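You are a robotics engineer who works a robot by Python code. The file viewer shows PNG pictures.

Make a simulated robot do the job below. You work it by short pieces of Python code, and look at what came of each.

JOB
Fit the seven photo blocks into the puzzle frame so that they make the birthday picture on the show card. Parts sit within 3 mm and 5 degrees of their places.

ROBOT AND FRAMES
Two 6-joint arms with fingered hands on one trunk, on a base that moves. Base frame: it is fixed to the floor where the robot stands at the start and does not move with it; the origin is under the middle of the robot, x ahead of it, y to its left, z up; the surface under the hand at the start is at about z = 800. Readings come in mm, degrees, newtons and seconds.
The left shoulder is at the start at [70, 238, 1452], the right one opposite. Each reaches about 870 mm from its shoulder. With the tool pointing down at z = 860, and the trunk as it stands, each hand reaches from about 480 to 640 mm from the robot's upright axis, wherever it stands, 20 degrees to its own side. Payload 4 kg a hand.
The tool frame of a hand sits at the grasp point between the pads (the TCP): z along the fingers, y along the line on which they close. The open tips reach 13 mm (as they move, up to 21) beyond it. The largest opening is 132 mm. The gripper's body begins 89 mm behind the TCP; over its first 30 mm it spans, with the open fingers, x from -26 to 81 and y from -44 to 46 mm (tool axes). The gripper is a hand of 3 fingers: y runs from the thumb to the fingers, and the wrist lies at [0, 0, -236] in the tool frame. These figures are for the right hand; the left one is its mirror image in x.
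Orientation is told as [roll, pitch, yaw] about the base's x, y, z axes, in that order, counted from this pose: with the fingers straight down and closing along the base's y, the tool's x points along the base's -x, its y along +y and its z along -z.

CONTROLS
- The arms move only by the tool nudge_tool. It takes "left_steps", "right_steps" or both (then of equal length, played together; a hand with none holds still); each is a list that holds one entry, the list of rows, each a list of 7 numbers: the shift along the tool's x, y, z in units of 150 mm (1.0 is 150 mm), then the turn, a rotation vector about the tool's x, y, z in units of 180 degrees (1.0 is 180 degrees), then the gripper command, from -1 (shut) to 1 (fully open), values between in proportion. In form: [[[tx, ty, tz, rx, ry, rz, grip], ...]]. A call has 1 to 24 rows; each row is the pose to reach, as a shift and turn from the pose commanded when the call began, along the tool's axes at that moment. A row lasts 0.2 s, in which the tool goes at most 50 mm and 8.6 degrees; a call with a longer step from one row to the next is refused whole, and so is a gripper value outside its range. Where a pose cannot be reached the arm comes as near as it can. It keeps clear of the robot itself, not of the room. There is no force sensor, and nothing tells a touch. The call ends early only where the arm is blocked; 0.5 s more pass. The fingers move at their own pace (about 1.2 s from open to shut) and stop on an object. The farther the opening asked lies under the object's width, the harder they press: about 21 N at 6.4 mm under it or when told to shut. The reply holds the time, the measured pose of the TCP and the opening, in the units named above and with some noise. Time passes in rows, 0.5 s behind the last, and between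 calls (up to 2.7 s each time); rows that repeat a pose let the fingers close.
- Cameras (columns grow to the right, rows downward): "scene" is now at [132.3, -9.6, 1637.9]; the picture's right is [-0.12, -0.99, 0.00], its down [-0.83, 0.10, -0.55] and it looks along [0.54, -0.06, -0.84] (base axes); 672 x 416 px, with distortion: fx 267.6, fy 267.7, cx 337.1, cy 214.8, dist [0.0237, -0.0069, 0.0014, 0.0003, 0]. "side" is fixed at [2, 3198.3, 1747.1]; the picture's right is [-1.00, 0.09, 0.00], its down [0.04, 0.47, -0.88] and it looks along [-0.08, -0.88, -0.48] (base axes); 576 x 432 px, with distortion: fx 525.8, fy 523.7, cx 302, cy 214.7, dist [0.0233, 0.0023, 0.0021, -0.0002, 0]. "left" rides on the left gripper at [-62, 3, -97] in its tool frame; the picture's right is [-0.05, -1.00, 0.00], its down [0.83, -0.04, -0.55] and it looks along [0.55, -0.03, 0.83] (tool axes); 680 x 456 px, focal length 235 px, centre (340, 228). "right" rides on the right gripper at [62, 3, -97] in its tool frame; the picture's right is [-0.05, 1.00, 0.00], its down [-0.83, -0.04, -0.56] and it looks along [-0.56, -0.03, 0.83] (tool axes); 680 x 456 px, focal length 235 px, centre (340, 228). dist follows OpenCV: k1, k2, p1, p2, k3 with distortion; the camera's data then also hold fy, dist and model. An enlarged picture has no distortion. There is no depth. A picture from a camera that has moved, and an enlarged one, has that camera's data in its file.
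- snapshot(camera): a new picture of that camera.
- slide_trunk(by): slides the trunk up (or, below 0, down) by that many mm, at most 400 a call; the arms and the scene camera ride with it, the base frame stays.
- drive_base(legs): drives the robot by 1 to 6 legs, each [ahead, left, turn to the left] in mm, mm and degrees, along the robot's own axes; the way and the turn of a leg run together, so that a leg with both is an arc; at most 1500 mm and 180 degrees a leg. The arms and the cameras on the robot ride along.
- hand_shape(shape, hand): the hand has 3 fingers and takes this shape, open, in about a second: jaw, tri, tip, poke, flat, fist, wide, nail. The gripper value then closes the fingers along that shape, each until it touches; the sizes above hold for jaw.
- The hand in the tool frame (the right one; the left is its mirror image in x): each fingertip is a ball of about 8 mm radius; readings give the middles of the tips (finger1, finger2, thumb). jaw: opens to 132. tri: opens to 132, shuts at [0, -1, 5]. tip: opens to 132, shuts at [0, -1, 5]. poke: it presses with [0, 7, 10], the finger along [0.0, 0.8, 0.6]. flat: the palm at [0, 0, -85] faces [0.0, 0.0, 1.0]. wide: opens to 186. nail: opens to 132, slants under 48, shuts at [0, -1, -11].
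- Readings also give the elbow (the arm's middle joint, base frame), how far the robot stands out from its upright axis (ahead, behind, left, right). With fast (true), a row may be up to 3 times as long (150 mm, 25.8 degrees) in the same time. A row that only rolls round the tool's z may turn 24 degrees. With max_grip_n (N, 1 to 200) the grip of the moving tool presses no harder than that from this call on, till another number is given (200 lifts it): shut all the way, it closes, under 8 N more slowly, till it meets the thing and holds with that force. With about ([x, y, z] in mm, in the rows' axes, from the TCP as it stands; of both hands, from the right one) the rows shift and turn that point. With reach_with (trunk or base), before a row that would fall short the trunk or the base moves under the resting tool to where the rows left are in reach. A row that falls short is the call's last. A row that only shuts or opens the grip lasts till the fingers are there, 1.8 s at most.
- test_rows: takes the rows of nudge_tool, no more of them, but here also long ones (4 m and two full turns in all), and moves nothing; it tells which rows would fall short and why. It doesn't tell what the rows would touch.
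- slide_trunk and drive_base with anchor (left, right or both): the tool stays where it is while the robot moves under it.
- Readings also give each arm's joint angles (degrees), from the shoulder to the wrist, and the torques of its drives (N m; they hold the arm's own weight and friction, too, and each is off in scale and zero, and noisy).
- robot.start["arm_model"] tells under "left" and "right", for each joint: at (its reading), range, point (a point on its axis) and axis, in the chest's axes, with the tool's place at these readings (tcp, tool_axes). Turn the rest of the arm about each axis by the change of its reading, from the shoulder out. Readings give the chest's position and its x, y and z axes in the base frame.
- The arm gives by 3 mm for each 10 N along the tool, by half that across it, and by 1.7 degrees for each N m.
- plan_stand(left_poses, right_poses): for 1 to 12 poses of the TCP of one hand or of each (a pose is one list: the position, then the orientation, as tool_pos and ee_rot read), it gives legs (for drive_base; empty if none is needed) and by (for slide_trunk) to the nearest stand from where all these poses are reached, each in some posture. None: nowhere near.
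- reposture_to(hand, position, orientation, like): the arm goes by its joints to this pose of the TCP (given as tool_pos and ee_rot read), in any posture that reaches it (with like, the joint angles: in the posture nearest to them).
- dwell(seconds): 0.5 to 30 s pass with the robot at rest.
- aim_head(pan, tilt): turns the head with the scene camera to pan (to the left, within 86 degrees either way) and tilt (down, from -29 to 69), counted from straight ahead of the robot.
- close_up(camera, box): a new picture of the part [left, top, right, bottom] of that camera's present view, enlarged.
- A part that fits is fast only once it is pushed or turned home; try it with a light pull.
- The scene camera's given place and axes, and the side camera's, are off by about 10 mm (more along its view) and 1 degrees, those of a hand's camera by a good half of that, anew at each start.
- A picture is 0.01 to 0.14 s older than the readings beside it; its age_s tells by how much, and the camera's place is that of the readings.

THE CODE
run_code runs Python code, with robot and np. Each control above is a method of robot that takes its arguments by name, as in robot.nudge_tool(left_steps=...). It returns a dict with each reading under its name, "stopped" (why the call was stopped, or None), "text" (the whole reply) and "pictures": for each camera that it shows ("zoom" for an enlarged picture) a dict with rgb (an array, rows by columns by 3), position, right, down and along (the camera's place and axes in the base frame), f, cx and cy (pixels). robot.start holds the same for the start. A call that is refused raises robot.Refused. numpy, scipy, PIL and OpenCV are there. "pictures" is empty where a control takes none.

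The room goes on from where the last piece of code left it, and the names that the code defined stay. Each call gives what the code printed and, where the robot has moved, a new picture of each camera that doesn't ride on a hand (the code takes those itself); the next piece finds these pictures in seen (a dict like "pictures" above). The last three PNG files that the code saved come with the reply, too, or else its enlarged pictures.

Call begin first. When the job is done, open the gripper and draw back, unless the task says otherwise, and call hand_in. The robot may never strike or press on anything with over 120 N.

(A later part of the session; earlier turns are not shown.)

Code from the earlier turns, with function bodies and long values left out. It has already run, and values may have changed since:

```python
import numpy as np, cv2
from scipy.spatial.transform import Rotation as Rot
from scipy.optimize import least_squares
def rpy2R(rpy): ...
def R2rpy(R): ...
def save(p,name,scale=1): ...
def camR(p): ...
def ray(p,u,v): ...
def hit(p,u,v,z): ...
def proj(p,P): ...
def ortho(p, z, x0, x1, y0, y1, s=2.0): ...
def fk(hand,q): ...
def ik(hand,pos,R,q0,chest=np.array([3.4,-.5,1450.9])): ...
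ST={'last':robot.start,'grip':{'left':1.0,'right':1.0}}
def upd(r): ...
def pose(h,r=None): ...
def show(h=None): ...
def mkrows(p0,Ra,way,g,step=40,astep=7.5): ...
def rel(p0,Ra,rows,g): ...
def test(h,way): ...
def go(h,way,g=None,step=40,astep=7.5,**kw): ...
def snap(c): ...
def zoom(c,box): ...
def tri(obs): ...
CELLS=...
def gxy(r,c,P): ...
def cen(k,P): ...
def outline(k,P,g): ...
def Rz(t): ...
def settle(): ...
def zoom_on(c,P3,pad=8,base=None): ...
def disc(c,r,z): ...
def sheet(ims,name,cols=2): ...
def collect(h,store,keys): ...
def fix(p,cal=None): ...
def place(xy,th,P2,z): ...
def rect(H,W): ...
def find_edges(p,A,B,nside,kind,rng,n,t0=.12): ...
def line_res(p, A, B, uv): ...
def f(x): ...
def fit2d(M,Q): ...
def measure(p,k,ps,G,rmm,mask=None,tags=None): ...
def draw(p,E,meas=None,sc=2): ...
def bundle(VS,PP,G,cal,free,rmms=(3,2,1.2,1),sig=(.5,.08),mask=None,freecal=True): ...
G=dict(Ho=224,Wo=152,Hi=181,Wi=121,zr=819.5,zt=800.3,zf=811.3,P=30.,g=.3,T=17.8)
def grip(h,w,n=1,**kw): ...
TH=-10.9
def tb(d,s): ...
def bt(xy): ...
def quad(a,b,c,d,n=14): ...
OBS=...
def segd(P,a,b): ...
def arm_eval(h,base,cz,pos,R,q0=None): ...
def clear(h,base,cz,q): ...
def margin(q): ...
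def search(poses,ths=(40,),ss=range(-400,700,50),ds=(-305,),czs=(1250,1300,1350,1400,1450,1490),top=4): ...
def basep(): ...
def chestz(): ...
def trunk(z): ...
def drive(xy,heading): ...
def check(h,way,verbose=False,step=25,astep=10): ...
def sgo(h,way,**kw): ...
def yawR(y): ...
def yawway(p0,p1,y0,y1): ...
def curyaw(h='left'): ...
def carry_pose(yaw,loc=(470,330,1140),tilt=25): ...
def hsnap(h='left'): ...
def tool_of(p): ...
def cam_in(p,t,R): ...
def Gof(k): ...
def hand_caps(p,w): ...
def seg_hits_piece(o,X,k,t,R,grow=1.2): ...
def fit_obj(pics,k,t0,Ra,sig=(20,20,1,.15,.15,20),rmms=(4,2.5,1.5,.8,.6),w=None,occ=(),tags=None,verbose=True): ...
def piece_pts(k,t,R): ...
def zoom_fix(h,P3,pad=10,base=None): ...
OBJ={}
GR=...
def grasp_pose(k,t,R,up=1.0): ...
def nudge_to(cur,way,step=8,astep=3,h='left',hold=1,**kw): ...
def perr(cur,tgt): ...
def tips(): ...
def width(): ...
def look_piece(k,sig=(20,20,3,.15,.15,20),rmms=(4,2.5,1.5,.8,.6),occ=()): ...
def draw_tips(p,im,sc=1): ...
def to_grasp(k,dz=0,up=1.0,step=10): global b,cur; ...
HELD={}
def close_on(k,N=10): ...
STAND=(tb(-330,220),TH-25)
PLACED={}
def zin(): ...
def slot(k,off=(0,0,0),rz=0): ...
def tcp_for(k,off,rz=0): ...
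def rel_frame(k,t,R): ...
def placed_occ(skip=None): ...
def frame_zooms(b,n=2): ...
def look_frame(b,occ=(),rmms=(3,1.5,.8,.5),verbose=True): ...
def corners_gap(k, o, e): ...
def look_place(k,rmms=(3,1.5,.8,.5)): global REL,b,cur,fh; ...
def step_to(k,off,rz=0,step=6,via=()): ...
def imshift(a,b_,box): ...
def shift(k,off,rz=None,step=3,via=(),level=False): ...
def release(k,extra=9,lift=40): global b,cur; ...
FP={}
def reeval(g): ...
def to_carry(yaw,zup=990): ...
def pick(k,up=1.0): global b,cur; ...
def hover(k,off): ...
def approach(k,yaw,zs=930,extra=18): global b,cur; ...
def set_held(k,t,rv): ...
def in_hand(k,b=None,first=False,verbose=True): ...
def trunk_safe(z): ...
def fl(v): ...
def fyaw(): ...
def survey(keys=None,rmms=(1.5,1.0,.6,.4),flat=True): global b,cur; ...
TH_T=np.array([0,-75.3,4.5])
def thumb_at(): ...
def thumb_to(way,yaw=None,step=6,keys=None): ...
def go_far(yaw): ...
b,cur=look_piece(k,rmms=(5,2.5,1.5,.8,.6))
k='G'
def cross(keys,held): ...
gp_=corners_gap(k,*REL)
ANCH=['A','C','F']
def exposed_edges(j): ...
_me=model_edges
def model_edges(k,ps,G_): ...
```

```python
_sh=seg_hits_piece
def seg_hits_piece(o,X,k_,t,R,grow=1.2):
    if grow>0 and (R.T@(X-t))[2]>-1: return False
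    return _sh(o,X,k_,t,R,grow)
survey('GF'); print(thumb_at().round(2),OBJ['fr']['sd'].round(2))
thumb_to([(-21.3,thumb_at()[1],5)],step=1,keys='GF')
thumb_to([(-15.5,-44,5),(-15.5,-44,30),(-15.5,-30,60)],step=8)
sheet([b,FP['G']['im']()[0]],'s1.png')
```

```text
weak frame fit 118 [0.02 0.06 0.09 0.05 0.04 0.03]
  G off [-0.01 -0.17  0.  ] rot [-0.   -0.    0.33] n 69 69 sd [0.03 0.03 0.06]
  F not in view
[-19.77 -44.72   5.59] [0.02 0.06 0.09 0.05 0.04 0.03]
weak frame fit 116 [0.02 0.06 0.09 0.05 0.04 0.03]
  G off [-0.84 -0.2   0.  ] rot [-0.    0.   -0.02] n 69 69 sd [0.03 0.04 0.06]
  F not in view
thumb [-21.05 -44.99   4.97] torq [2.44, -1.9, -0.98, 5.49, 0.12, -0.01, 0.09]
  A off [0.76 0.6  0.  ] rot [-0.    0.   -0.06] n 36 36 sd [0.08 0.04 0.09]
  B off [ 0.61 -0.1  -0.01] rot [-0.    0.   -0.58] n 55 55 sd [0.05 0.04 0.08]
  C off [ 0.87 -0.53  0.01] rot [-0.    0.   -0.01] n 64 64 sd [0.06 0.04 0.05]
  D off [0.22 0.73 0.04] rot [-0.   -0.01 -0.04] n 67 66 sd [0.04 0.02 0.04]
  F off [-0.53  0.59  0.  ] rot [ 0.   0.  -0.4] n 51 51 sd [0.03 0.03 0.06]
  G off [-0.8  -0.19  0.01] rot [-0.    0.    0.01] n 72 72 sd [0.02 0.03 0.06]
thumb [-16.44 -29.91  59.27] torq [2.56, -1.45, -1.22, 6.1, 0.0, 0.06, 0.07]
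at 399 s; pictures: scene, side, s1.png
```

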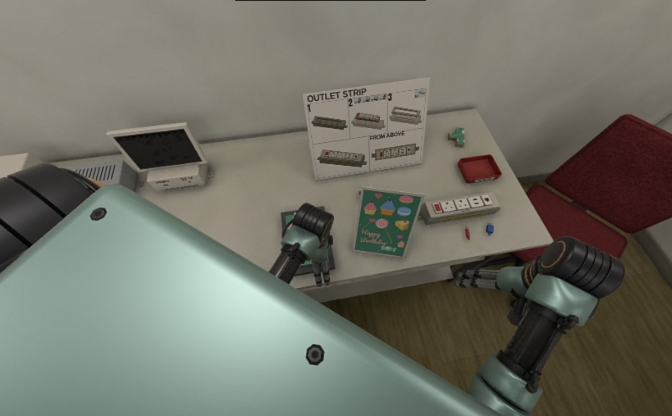

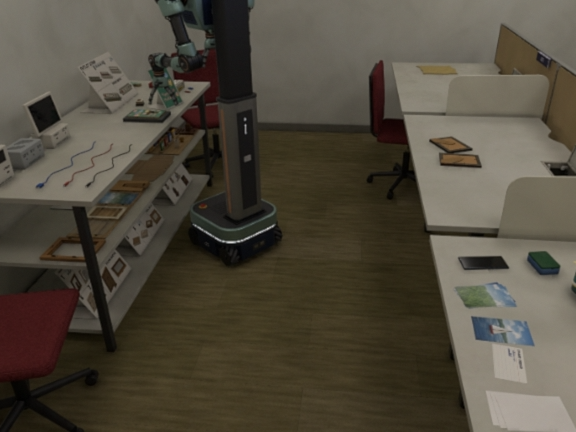

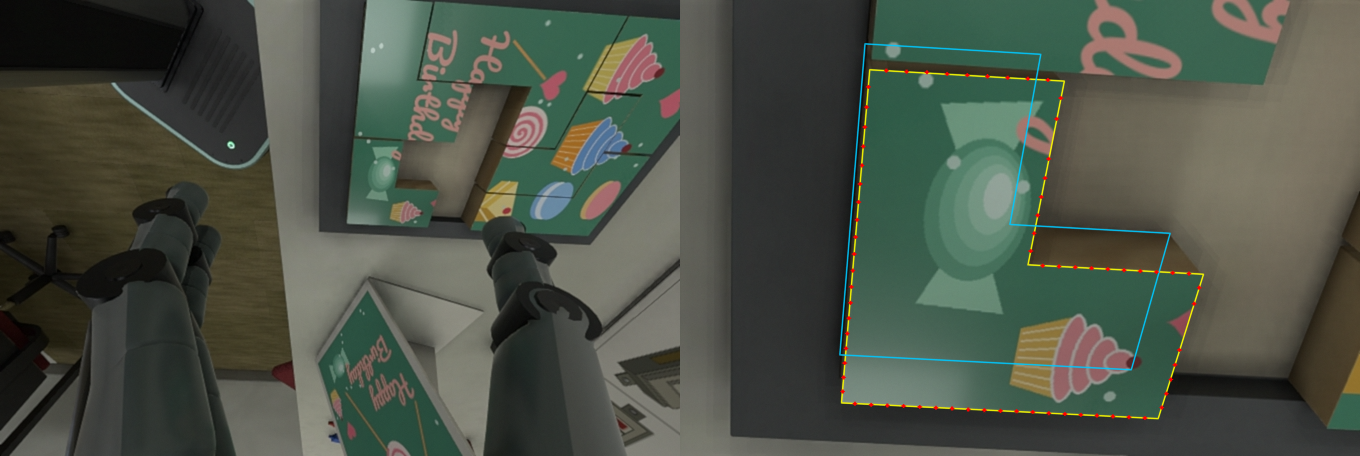

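```python
p0,Rc=pose('left'); R=yawR(fyaw()-90); tp=fl((-15,13,45))-R@TH_T
sgo('left',[(fl((-30,15,85)),Rc)]+yawway(fl((-30,15,85)),fl((30,15,85)),curyaw(),fyaw()-90)+[(tp,R)],step=20); settle(); show('left'); survey('DB')
thumb_to([(-15,14,22)],yaw=-90,step=8,keys='D')
thumb_to([(-14.5,14,5)],step=5,keys='D')
thumb_to([(-9.3,14,5)],step=1.5,keys='DB')
thumb_to([(-8.3,14,5)],step=1,keys='DB')
thumb_to([(-14.5,14,5),(-14.5,-20,5)],step=6,keys='DB')
thumb_to([(-8.5,-20,5)],step=1.5,keys='DB')
thumb_to([(-14.5,-18,5),(-14.5,-18,30),(-45,-10,65)],step=8)
sheet([b,FP['D']['im']()[0],FP['B']['im']()[0],FP['F']['im']()[0]],'s1.png')
```

```text
check: err 0.0 margin 18.5 clear ('card', 87) q_end [ -3.  15.   0.  88.  15. -85.  39.]
left [684.6, 250.9, 870.6] [0.0, 0.2, -101.0] w 131.4 q [-3.2, 15.2, 0.0, 88.9, 15.0, -85.7, 39.7]
t 406.8 base [177.0, 350.7, -50.9] chest [178.6, 347.6, 1469.3]
  D off [ 0.31  0.8  -0.  ] rot [-0.   -0.   -0.12] n 52 52 sd [0.04 0.04 0.06]
  B off [ 0.64 -0.09 -0.03] rot [ 0.  -0.  -0.6] n 55 55 sd [0.03 0.03 0.07]
  D off [ 0.32  0.78 -0.01] rot [-0.   0.  -0.1] n 46 46 sd [0.04 0.05 0.07]
thumb [-15.04  13.7   21.43] torq [6.27, 4.33, -1.11, 5.7, 0.04, 0.18, 0.13]
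  D off [ 0.31  0.76 -0.01] rot [-0.    0.   -0.09] n 41 41 sd [0.05 0.06 0.09]
thumb [-14.25  13.73   5.54] torq [6.47, 4.19, -0.85, 5.73, 0.04, 0.18, 0.1]
  D off [ 0.44  0.71 -0.  ] rot [-0.    0.    0.11] n 38 38 sd [0.05 0.07 0.09]
  B off [ 0.65 -0.07 -0.03] rot [ 0.  -0.  -0.6] n 54 54 sd [0.03 0.04 0.07]
thumb [-9.33 13.61  5.46] torq [6.95, 3.79, -1.12, 5.53, -0.02, 0.22, 0.08]
  D off [ 1.06  0.43 -0.01] rot [-0.    0.    0.58] n 32 32 sd [0.05 0.07 0.11]
  B off [ 0.88 -0.08 -0.03] rot [ 0.   -0.01 -0.81] n 49 48 sd [0.03 0.04 0.08]
thumb [-8.37 14.3   4.4 ] torq [7.04, 3.78, -0.57, 6.07, 0.04, 0.22, 0.13]
  D off [ 1.04  0.46 -0.02] rot [-0.01  0.    0.57] n 49 49 sd [0.05 0.08 0.09]
  B off [ 0.88 -0.07 -0.01] rot [ 0.   -0.   -0.81] n 45 45 sd [0.03 0.05 0.08]
thumb [-14.19 -20.26   4.92] torq [7.91, 2.52, -1.2, 5.74, 0.09, 0.12, 0.14]
  D off [ 1.02  0.43 -0.03] rot [-0.01  0.    0.61] n 48 48 sd [0.05 0.08 0.09]
  B off [1.39 0.03 0.01] rot [ 0.   -0.    0.03] n 31 31 sd [0.05 0.05 0.12]
thumb [ -8.34 -19.47   5.83] torq [8.34, 3.4, -0.99, 6.11, -0.01, 0.18, 0.1]
  A off [0.86 0.66 0.  ] rot [0. 0. 0.] n 52 52 sd [0.03 0.04 0.07]
  B off [1.48 0.   0.01] rot [ 0.   -0.    0.03] n 36 36 sd [0.03 0.04 0.08]
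  C off [ 0.86 -0.52  0.02] rot [ 0.   -0.    0.02] n 71 71 sd [0.03 0.02 0.04]
  D off [1.07 0.49 0.02] rot [0.  0.  0.6] n 70 69 sd [0.03 0.04 0.05]
  F off [-0.57  0.63  0.01] rot [ 0.    0.   -0.44] n 47 45 sd [0.04 0.05 0.07]
  G off [-0.84 -0.16  0.  ] rot [ 0. -0. -0.] n 72 72 sd [0.04 0.03 0.06]
thumb [-45.23 -10.49  64.57] torq [6.38, 2.13, -1.16, 6.04, 0.02, 0.2, 0.03]
at 421 s; pictures: scene, side, s1.png
```

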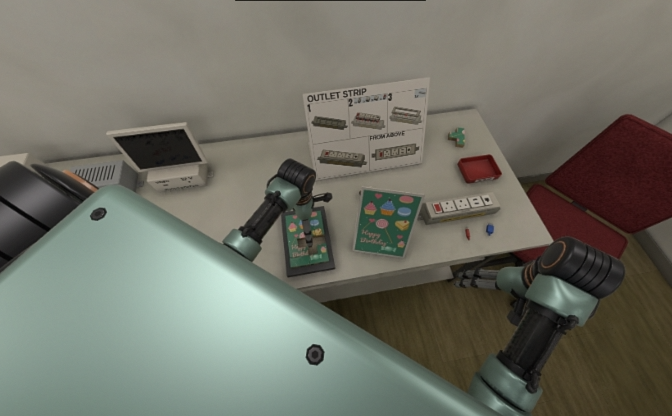

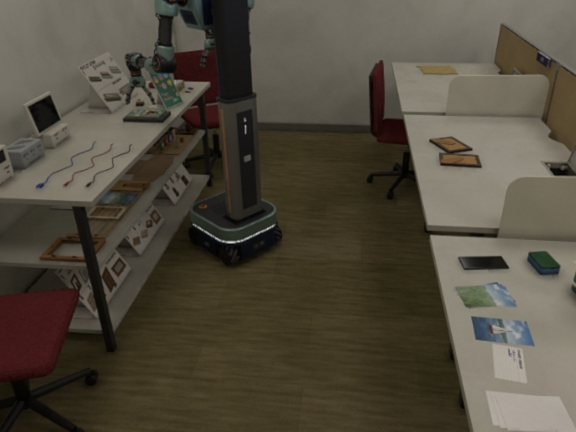

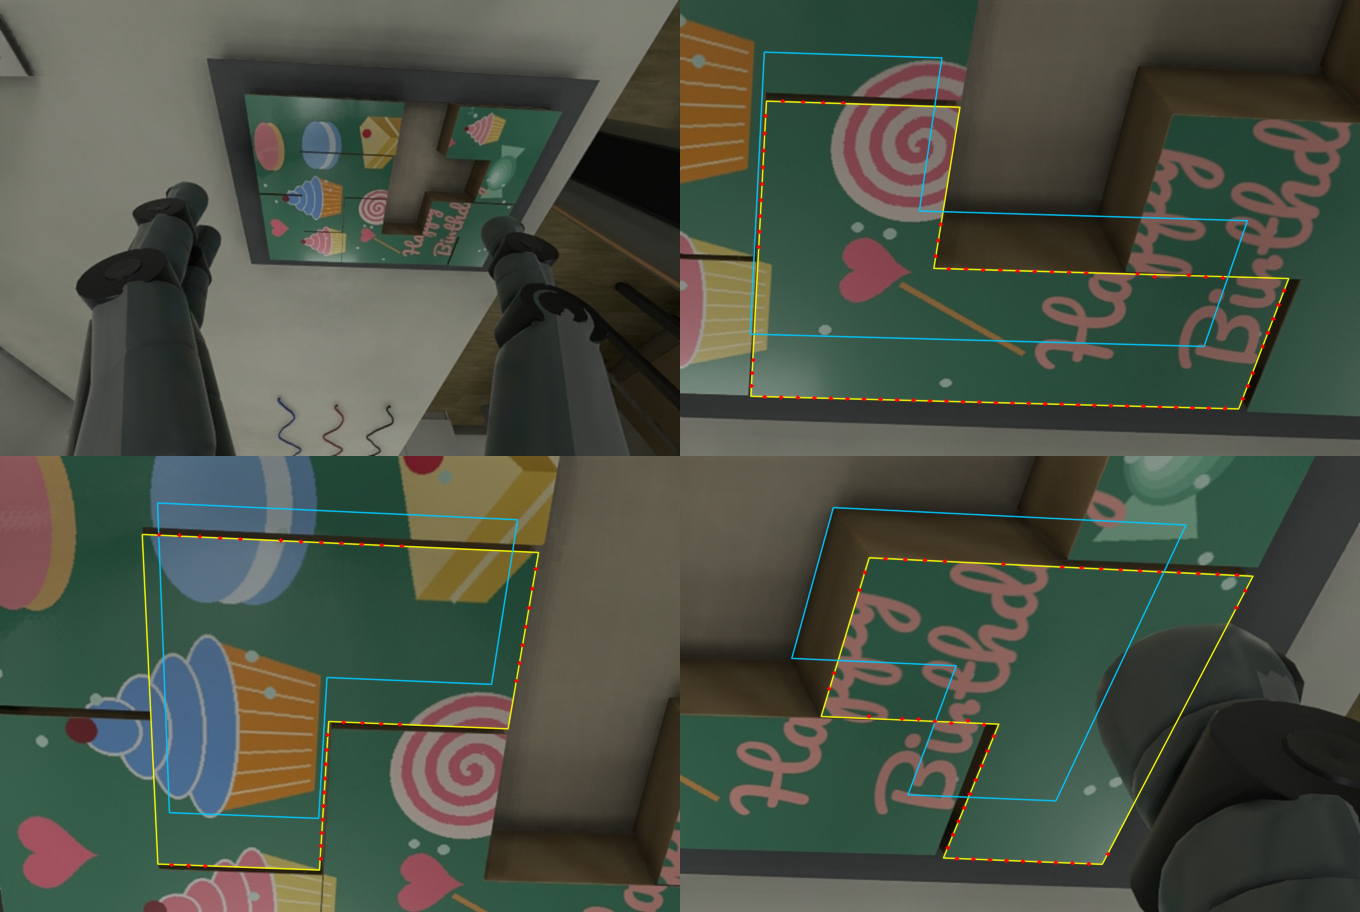

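```python
OBS['tray']=quad((622,-364,838),(711,-385,838),(690,-520,838),(600,-500,838),8)
gE=np.array([850,-460,820.]); RE=yawR(-209)
for th,d in ((50,-305),(60,-290),(70,-275)):
    search([(gE,RE),(gE+[-20,0,90],RE)],ths=(th,),ds=(d,),ss=range(-350,-50,50),czs=(1250,1300,1350),top=3)
for n,(u,v) in dict(seat1=(519,215),seat2=(590,262),back1=(548,183),back2=(628,115),E=(457,136)).items():
    zz={'s':470,'b':620,'E':818}[n[0]] if n!='back2' else 900
    print(n,bt(hit(seen['scene'],u,v,zz)).round())
```

```text
(50, -305, -350, 1250, 10, 79) [ 48.  38.   0.  32.  24. -86. -90.] [  41.   43.    0.   57.   32. -104.  -81.]
(60, -290, -250, 1250, 11, 79) [ 39.  43.   0.  42.  32. -89. -79.] [  34.   49.    0.   62.   40. -104.  -70.]
(60, -290, -300, 1300, 10, 79) [ 32.  45.   0.  38.  37. -82. -83.] [ 22.  54.   0.  63.  49. -95. -70.]
(60, -290, -300, 1250, 9, 79) [ 29.  49.   0.  49.  42. -89. -78.] [  24.   58.    0.   67.   52. -101.  -68.]
(70, -275, -150, 1250, 11, 79) [ 36.  47.   0.  41.  36. -88. -71.] [  31.   54.    0.   61.   45. -102.  -61.]
(70, -275, -200, 1300, 8, 79) [ 26.  49.   0.  41.  44. -81. -74.] [ 15.  60.   0.  64.  56. -92. -60.]
(70, -275, -150, 1300, 7, 79) [ 42.  43.   0.  25.  31. -78. -77.] [ 29.  51.   0.  56.  43. -96. -64.]
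seat1 [ 264. -740.]
seat2 [ -12. -934.]
back1 [ 337. -823.]
back2 [ 432. -998.]
E [ 516. -377.]
at 421 s; pictures: none, as the robot has not moved
```

```python
to_carry(-170)
drive(tb(-340,-260),basep()[2])
drive(tb(-340,-260),TH-60)
drive(tb(-297,-265),basep()[2]); show()
sgo('left',[(np.r_[tb(330,-380),1110],yawR(-205))],step=25); settle(); show('left')
b=hsnap(); z1=zoom_fix('left',disc((855,-467),70,818),base=b); save(z1,'z1.png',1)
sheet([b,z1,zoom('side',[150,110,330,245])],'s1.png')
```

```text
check: err 0.0 margin 1.7 clear ('card', 71) q_end [  1.  37.   0. 128.  34. -97.  -7.]
base [  37.5 -192.3  -51.1] d,s [-341. -262.]
base [  39.7 -195.2  -70.5] d,s [-338. -264.]
base [  75.4 -200.5  -70.5] d,s [-302. -262.]
left [550.6, -533.5, 1139.2] [22.1, 11.6, 173.0] w 131.2 q [0.4, 38.9, 0.0, 128.2, 34.9, -96.4, -5.9]
right [10.6, -644.4, 1021.7] [-0.2, 0.0, -70.6] w 131.8 q [-1.0, -6.2, 0.0, 116.7, -6.9, -115.4, -93.1]
t 432.4 base [75.4, -200.5, -70.5] chest [83.9, -203.5, 1470.0]
check: err 0.0 margin 7.2 clear ('card', 152) q_end [  3.  60.   0. 102.  61. -99. -34.]
left [671.7, -435.4, 1111.3] [0.1, 0.1, 154.9] w 131.2 q [1.3, 62.2, 0.0, 103.8, 63.0, -97.4, -32.2]
t 435.6 base [75.2, -200.4, -70.5] chest [79.8, -202.5, 1469.1]
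at 436 s; pictures: scene, side, z1.png, s1.png
```

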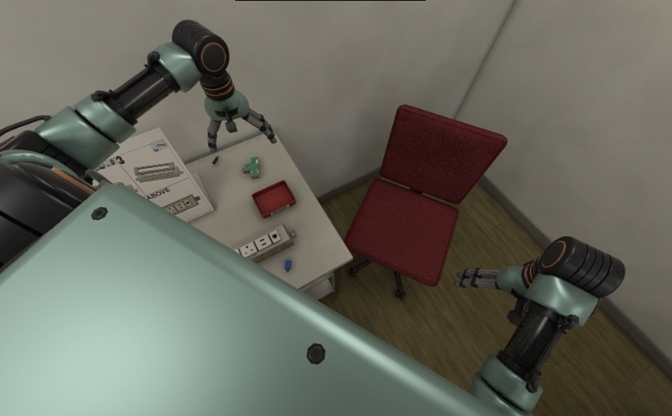

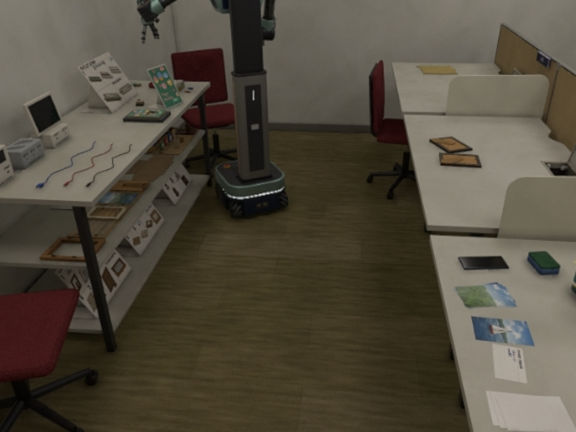

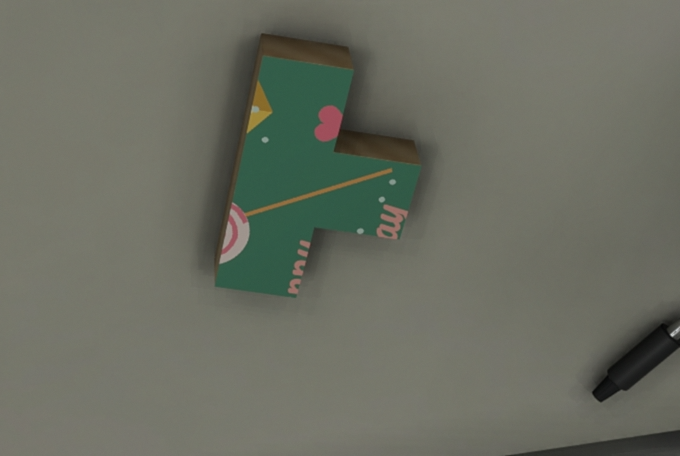

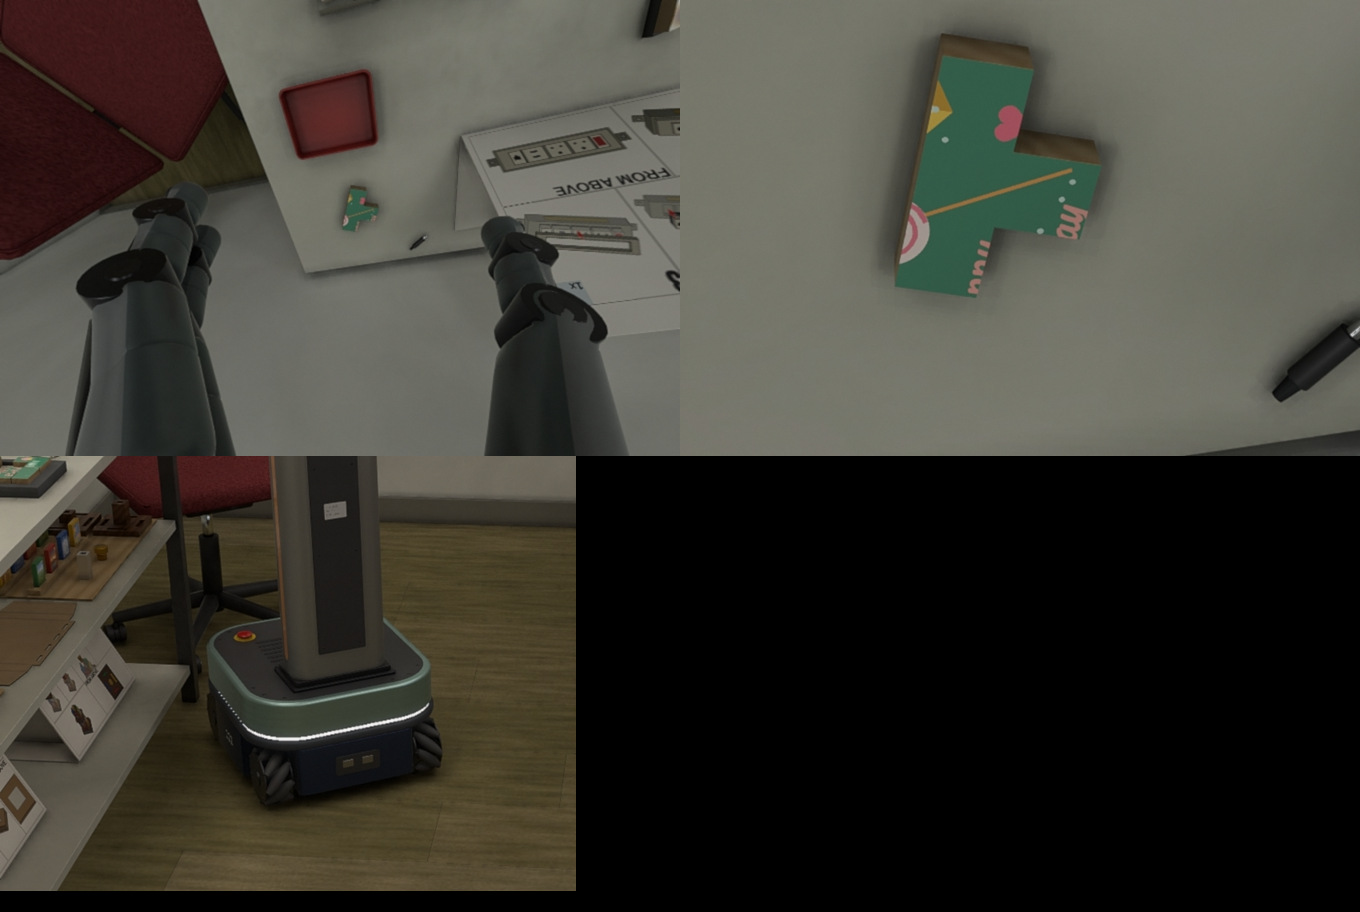

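```python
k='E'; fz=fix(z1)
m=[(216,286),(297,297),(314,229),(399,239),(421,165),(334,152),(353,69),(262,56)]
ps_=fit2d(outline(k,30,.3),np.array([hit(fz,u,v,818.3)[:2] for u,v in m])); print(ps_)
OBJ[k]=fit_obj([z1],k,np.r_[ps_[:2],818.3],Rz(ps_[2]),w=130)
fb=fix(b); print('table far corner',bt(hit(fb,308,273,801)).round(),'poster rear',bt(hit(fb,455,229,801)).round(),'E',bt(OBJ[k]['t']).round())
gp,gR=grasp_pose(k,OBJ[k]['t'],OBJ[k]['R'])
for cz in (1250,1270,1290): print(cz,[arm_eval('left',basep(),cz,gp+[0,0,z],gR,ST['last']['left_joint angles']) for z in (0,70)])
trunk_safe(1265); show()
approach(k,OBJ[k]['e'][2]-90,zs=900)
```

```text
[ 828.04862245 -470.8204488  -121.75900288]
fit E [ 828.34 -470.87  817.97] [   0.03    0.08 -122.06] n 80 inl 78 med 0.029 sd [0.17 0.05 0.31 0.1  0.11 0.05]
table far corner [ 638. -528.] poster rear [ 577. -196.] E [ 488. -386.]
1250 [(array([ 36.92606568,  42.9645471 ,   0.        ,  43.89287924,  32.92974999, -89.81989943, -80.97772699]), np.float64(4.173311545476395e-13), ('tray', 80)), (array([ 37.15334928,  47.004182  ,   0.        ,  54.08214831,  36.19169074, -99.91705049, -77.38700015]), np.float64(3.679489612821201e-13), ('wall', 96))]
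1270 [(array([ 37.97740016,  41.63729479,   0.        ,  39.40331815,  31.56875482, -86.40226622, -82.51765912]), np.float64(1.4667562968762575e-13), ('tray', 80)), (array([ 36.59250382,  45.96370253,   0.        ,  51.82123372,  35.48875019, -97.21399681, -78.17419155]), np.float64(3.603393475962055e-13), ('wall', 96))]
1290 [(array([ 39.89699928,  40.24143924,   0.        ,  33.57640563,  29.91277953, -82.44935318, -84.44155928]), np.float64(3.983564684793141e-13), ('tray', 80)), (array([ 36.40141739,  44.82513584,   0.        ,  49.09221607,  34.59889698, -94.39331899, -79.14359698]), np.float64(1.0635029185191117e-12), ('wall', 96))]
[('poster', 212), ('card', 187), ('card', 148), ('card', 111), ('card', 75), ('card', 43)] tcp z -> 907.2000000000003
left [671.2, -435.6, 909.3] [0.1, 0.2, 154.9] w 131.2 q [1.1, 62.7, 0.0, 104.0, 63.5, -97.1, -32.0]
right [5.2, -642.5, 818.6] [-0.1, -0.1, -70.6] w 131.8 q [-1.0, -6.3, 0.0, 116.8, -6.9, -115.4, -93.1]
t 438.7 base [75.2, -200.4, -70.5] chest [79.5, -201.5, 1265.7]
check: err 0.0 margin 7.1 clear ('card', 40) q_end [ 38.  42.   0.  40.  32. -87. -82.]
check: err 0.0 margin 7.1 clear ('card', 40) q_end [ 36.  45.   0.  50.  35. -95. -79.]
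left [832.7, -462.3, 869.9] [-0.2, 0.1, 147.8] w 77.4 q [33.9, 46.3, 0.0, 53.5, 36.7, -96.0, -77.2]
t 444.0 base [75.2, -200.4, -70.5] chest [80.4, -201.4, 1266.4]
fit E [ 828.35 -471.28  817.91] [  -0.03    0.08 -122.08] n 75 inl 75 med 0.022 sd [0.04 0.03 0.11 0.1  0.12 0.05]
(array([  0.26,  -2.6 , -51.73]), array([-0.23,  0.27,  0.21])) [[-12.0, 45.7, 5.1], [11.8, 46.0, 5.3], [0.0, -49.1, 5.3]]
at 444 s; pictures: scene, side, s1.png
```

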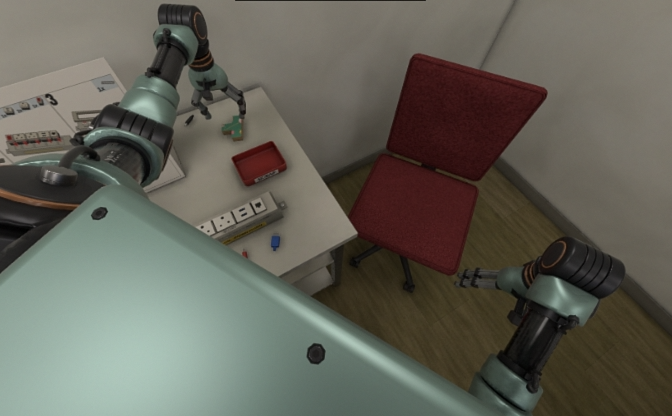

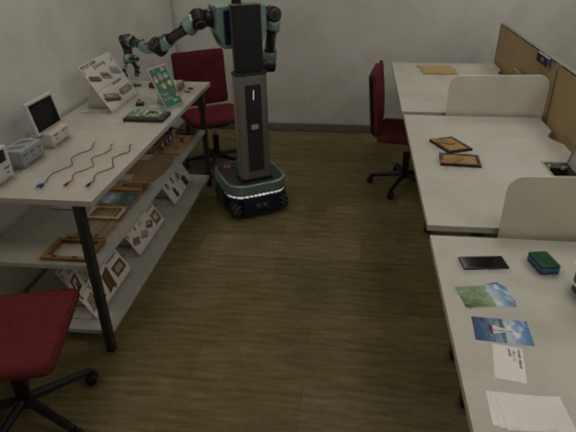

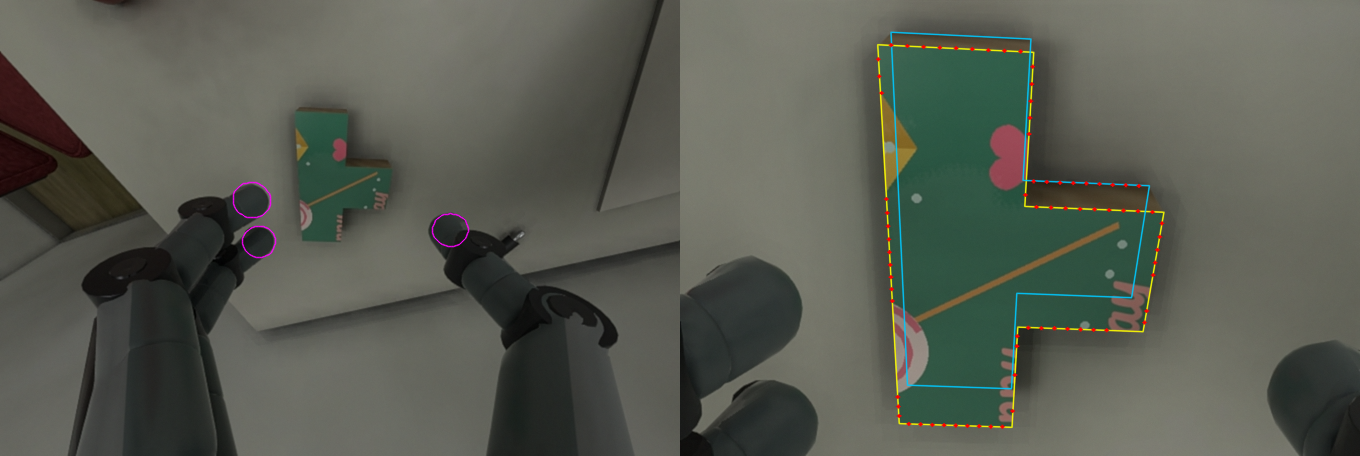

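```python
pick(k,up=1.7)
```

```text
fit E [ 828.08 -470.88  817.65] [  -0.05    0.08 -122.03] n 75 inl 74 med 0.029 sd [0.04 0.03 0.09 0.09 0.11 0.05]
to go (array([  0.49,   0.77, -15.57]), array([ 0.12, -0.04,  0.24])) chest 1266.4
fit E [ 828.16 -470.41  817.65] [  -0.17    0.06 -122.02] n 75 inl 75 med 0.034 sd [0.04 0.03 0.08 0.09 0.1  0.05]
to go (array([-0.08, -0.14, -0.11]), array([ 0.07, -0.3 , -0.28])) chest 1266.4
width 54.4 [[-12.0, 34.0, 5.2], [13.0, 34.3, 5.5], [0.3, -36.8, 3.8]]
in hand E [-0.    6.72  1.14] rot(tool axes) [ 1.03 -0.75  0.01] n 69 68 sd [0.05 0.04 0.1  0.12 0.16 0.05]
width 54.4
in hand E [0.09 6.74 1.34] rot(tool axes) [ 1.07 -0.7   0.04] n 68 68 sd [0.05 0.04 0.11 0.13 0.17 0.06]
at 453 s; pictures: scene, side, s1.png
```

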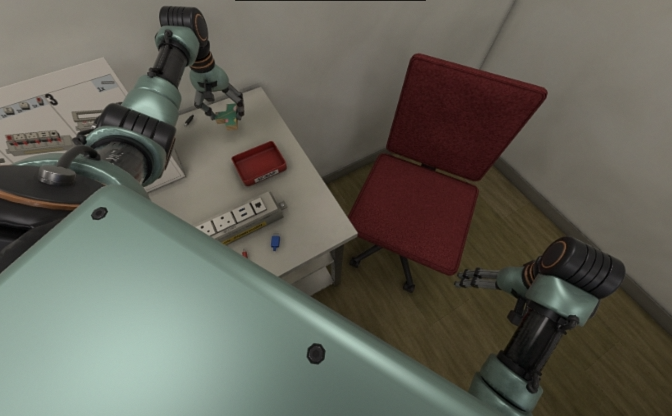

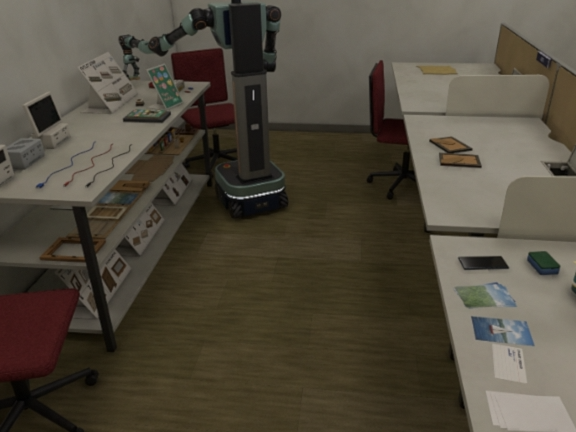

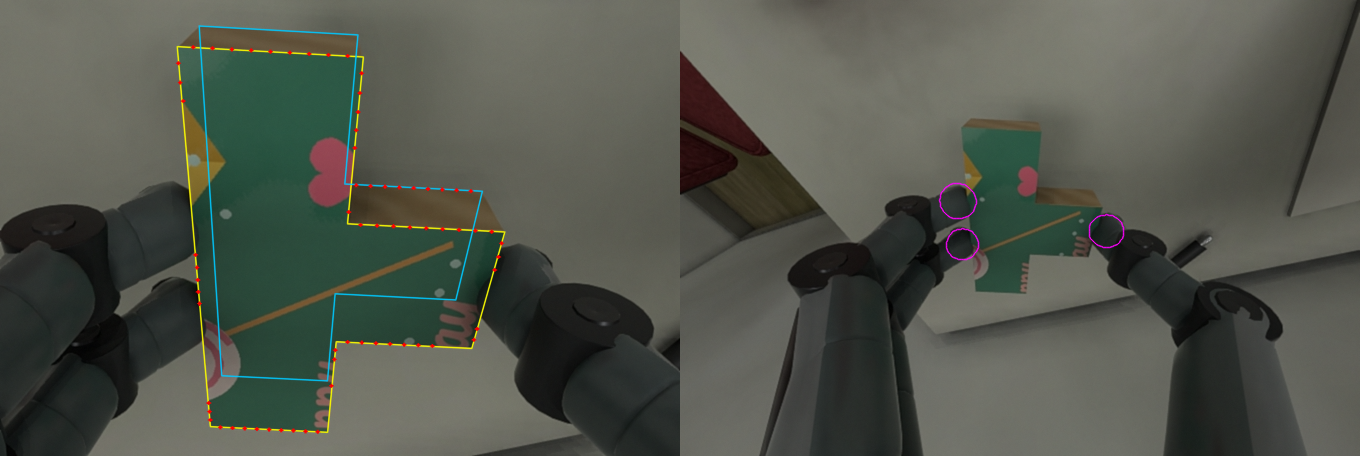

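```python
p0,Rc=pose('left')
sgo('left',[(p0+[0,0,30],Rc),(np.r_[tb(345,-380),900],yawR(-200))],step=20)
trunk_safe(1490); show('left'); in_hand(k)
assert pose('left')[0][2]>1105
drive(tb(-335,-255),basep()[2])
drive(tb(-335,-255),TH-40); show('left')
drive(tb(-335,220),basep()[2])
drive(*STAND); show(); in_hand(k)
```

```text
check: err 0.0 margin 8.4 clear ('card', 36) q_end [  5.  58.   0.  98.  59. -99. -33.]
[('card', 37), ('card', 70), ('card', 108), ('card', 149), ('poster', 189), ('poster', 206)] tcp z -> 1121.1999999999998
left [689.2, -439.0, 1121.1] [-0.2, 0.0, 160.1] w 54.5 q [4.1, 59.3, 0.0, 99.2, 60.0, -98.8, -31.4]
t 458.2 base [75.2, -200.4, -70.5] chest [80.7, -202.4, 1486.6]
in hand E [0.24 6.11 1.43] rot(tool axes) [ 0.48 -0.36 -0.05] n 70 70 sd [0.05 0.03 0.11 0.15 0.15 0.05]
base [  47.  -189.8  -70.6] d,s [-332. -257.]
base [  47.3 -188.6  -50.8] d,s [-332. -256.]
left [703.4, -205.9, 1123.1] [-0.1, 0.0, 179.6] w 54.5 q [4.0, 59.5, 0.0, 99.3, 60.2, -98.7, -31.3]
t 461.3 base [47.3, -188.6, -50.8] chest [49.7, -189.4, 1488.2]
base [133.6 276.8 -51. ] d,s [-336.  217.]
base [137.3 280.  -35.8] d,s [-333.  221.]
left [773.1, 433.7, 1122.4] [-0.2, 0.0, -165.3] w 54.5 q [3.9, 59.6, 0.0, 99.3, 60.3, -98.6, -31.3]
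right [330.2, -124.2, 1042.0] [-0.1, -0.1, -36.0] w 131.8 q [-1.0, -6.0, 0.0, 116.9, -6.7, -115.5, -93.0]
t 466.6 base [137.3, 280.0, -35.8] chest [138.2, 280.0, 1487.1]
in hand E [0.45 6.18 1.56] rot(tool axes) [ 0.59  0.01 -0.1 ] n 68 68 sd [0.05 0.03 0.11 0.2  0.1  0.05]
at 467 s; pictures: scene, side, 1245_zoom.png, 1251_zoom.png
```

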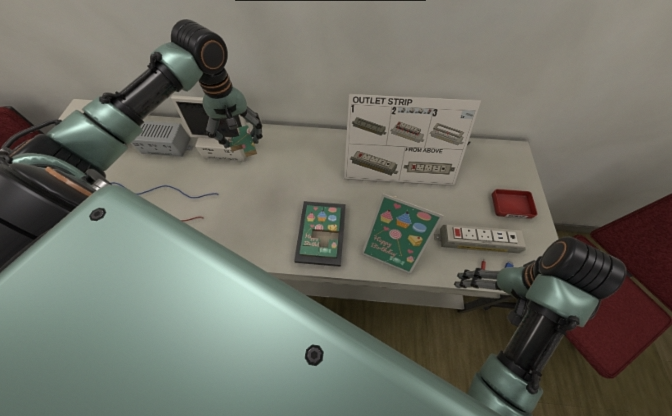

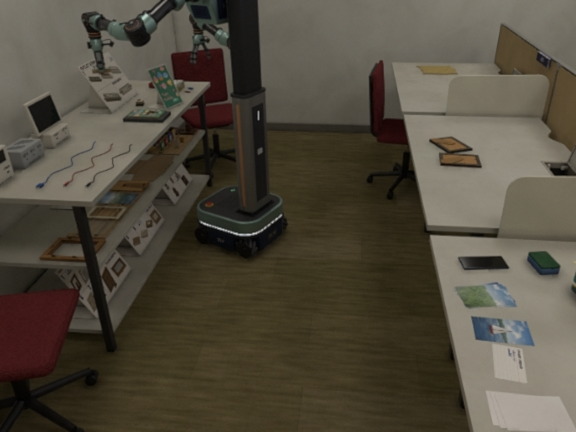

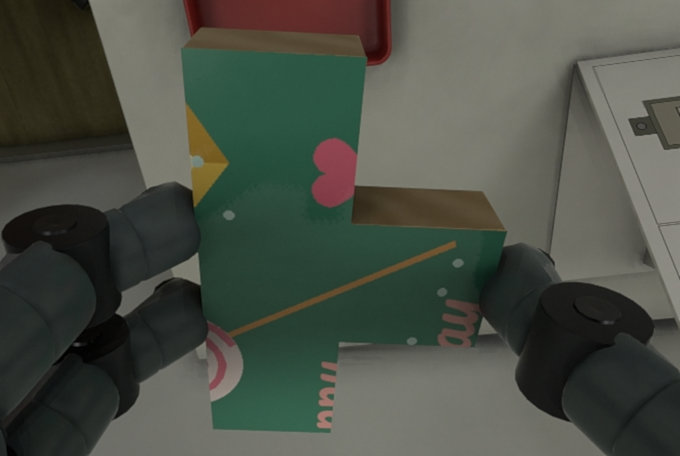

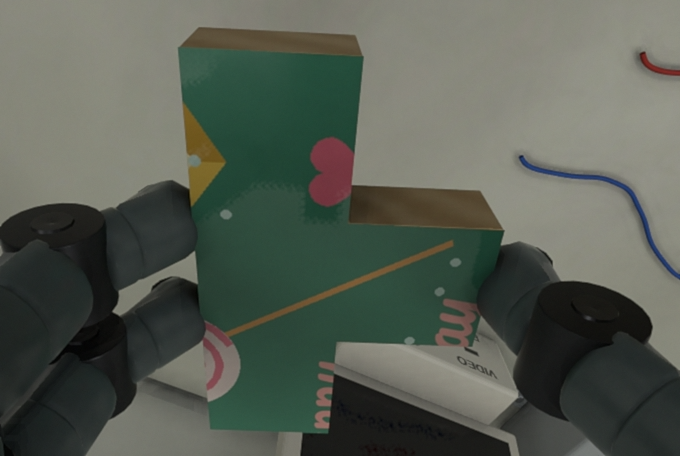

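```python
p0,Rc=pose('left'); pr=fl((20,185,70))
sgo('left',[(np.r_[fl((60,190,0))[:2],1020],Rc)]+yawway(np.r_[fl((60,190,0))[:2],1020],pr,curyaw(),fyaw()-90),step=20); settle()
b=hsnap(); f0=in_hand(k,b,first=True); t_,R_=tool_of(b)
SC=6.; EXT=52
def rectify(p,t,R):
    n=int(2*EXT*SC); X,Y=np.meshgrid(EXT-(np.arange(n)+.5)/SC,EXT-(np.arange(n)+.5)/SC,indexing='ij')
    uv=proj(fix(p),np.stack([X.ravel(),Y.ravel(),0*X.ravel()],1)@R.T+t).astype(np.float32)-.5
    return cv2.remap(p['rgb'].astype(np.float32),uv[:,0].reshape(n,n),uv[:,1].reshape(n,n),cv2.INTER_CUBIC)
def chroma(im):
    s=im.sum(2)+30; return cv2.GaussianBlur(((im[...,0]-im[...,1])/s).astype(np.float32),(0,0),1.0)
zr=zoom_fix('left',piece_pts(k,f0['t'],f0['R']),base=b); TPL=rectify(zr,f0['t'],f0['R']); TC=chroma(TPL)
msk=np.zeros(TC.shape,np.uint8); o=outline(k,30,4.2); cv2.fillPoly(msk,[np.round(np.c_[(EXT-o[:,1])*SC,(EXT-o[:,0])*SC]).astype(np.int32)],255)
FPTS=cv2.goodFeaturesToTrack(TC,45,.02,16,mask=msk,blockSize=11)[:,0]
def track(k,b):
    t,R=tool_of(b); ht,hR=HELD[k]; tt,RR=t+R@ht,R@hR
    z=zoom_fix('left',piece_pts(k,tt,RR),base=b); fz=fix(z)
    for it in range(2):
        C_=chroma(rectify(z,tt,RR)); P=[];U=[]
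        for u,v in FPTS.astype(int):
            r=16; sr=14; m=cv2.matchTemplate(C_[v-r-sr:v+r+sr+1,u-r-sr:u+r+sr+1],TC[v-r:v+r+1,u-r:u+r+1],cv2.TM_CCOEFF_NORMED)
            j,i=np.unravel_index(m.argmax(),m.shape)
            if m.max()<.85 or min(i,j)==0 or max(i,j)==2*sr: continue
            du=i-sr+.5*(m[j,i-1]-m[j,i+1])/(m[j,i-1]-2*m[j,i]+m[j,i+1]); dv=j-sr+.5*(m[j-1,i]-m[j+1,i])/(m[j-1,i]-2*m[j,i]+m[j+1,i])
            P.append([EXT-(v+.5)/SC,EXT-(u+.5)/SC,0]); U.append(proj(fz,tt+RR@np.array([EXT-(v+dv+.5)/SC,EXT-(u+du+.5)/SC,0]))[0])
        P=np.array(P);U=np.array(U); un=lambda x:(tt+x[:3],Rot.from_rotvec(np.radians(x[3:])).as_matrix()@RR)
        def f(x):
            a,A=un(x); r=(proj(fz,P@A.T+a)-U).ravel()/.4; return np.r_[np.sign(r)*np.sqrt(np.log1p(r*r)),x/np.array([1,1,.5,.7,.7,1])]
        s=least_squares(f,np.zeros(6)); tt,RR=un(s.x)
    HELD[k]=(R.T@(tt-t),R.T@RR); res=np.abs(proj(fz,P@RR.T+tt)-U)
    print('tracked',k,HELD[k][0].round(2),'rot',np.degrees(Rot.from_matrix(HELD[k][1]@yawR(GR[k][2])).as_rotvec()).round(2),'pts',len(P),'med px',np.median(res).round(2))
    return dict(t=tt,R=RR,im=lambda sc=1:[draw(cam_in(fz,tt,RR),model_edges(k,(0,0,0),Gof(k)),None,sc)])
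_ih=in_hand
def in_hand(k,b=None,first=False,verbose=True):
    return track(k,b or hsnap()) if k=='E' else _ih(k,b,first,verbose)
track(k,b)
v=TPL.clip(0,255).astype(np.uint8).copy()
for u,w in FPTS: cv2.circle(v,(int(u),int(w)),3,(255,255,0),1)
sheet([f0['im']()[0],v],'s2.png')
tp,tR=tcp_for(k,(0,0,38))
sgo('left',[(tp+[0,0,20],tR),(tp,tR)],step=20); settle(); show('left')
ANCH=[]; look_place(k,(8,5,3,1.5,.8,.5)); ANCH=['A','C','F','G']; look_place(k,(1.5,.8,.5))
sheet(OBJ['fr']['im']()+[b,fh['im']()[0]],'s1.png')
```

```text
check: err 0.0 margin 8.5 clear ('mon', 230) q_end [-11.  33.   0.  88.  33. -78.  24.]
in hand E [0.45 6.19 1.48] rot(tool axes) [ 0.4  -0.14 -0.1 ] n 67 67 sd [0.03 0.06 0.11 0.14 0.17 0.05]
tracked E [0.46 6.19 1.49] rot [ 0.4  -0.13 -0.1 ] pts 17 med px 0.01
check: err 0.0 margin 21.9 clear ('card', 65) q_end [ -4.  -1.   0.  88.  -1. -84.  25.]
left [590.8, 239.3, 869.0] [0.1, 0.1, -100.8] w 54.5 q [-3.7, -0.6, 0.0, 88.2, -0.8, -84.3, 25.1]
t 474.8 base [137.3, 280.0, -35.8] chest [137.9, 278.8, 1486.6]
tracked E [0.48 6.19 1.58] rot [ 0.44 -0.13 -0.12] pts 17 med px 0.03
fit fr [622.47 248.27 820.33] [ -0.09   0.02 -10.93] n 104 inl 104 med 0.013 sd [0.06 0.04 0.02 0.03 0.05 0.04]
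  block off its place [-0.68  1.09 37.09] tilt/turn [-0.03  0.23  0.2 ] {'top': 91.36, 'bot': 29.97, 'left': 29.61, 'right': 1.83, 'zlow': 29.38, 'zhigh': 29.65}
tracked E [0.49 6.19 1.58] rot [ 0.44 -0.14 -0.11] pts 17 med px 0.03
fit fr [622.48 248.36 820.29] [ -0.12   0.01 -10.94] n 181 inl 181 med 0.013 sd [0.03 0.02 0.02 0.02 0.03 0.02]
  block off its place [-0.67  0.96 37.12] tilt/turn [-0.    0.25  0.22] {'top': 91.34, 'bot': 29.97, 'left': 29.72, 'right': 1.7, 'zlow': 29.43, 'zhigh': 29.68}
at 475 s; pictures: scene, side, s2.png, s1.png
```

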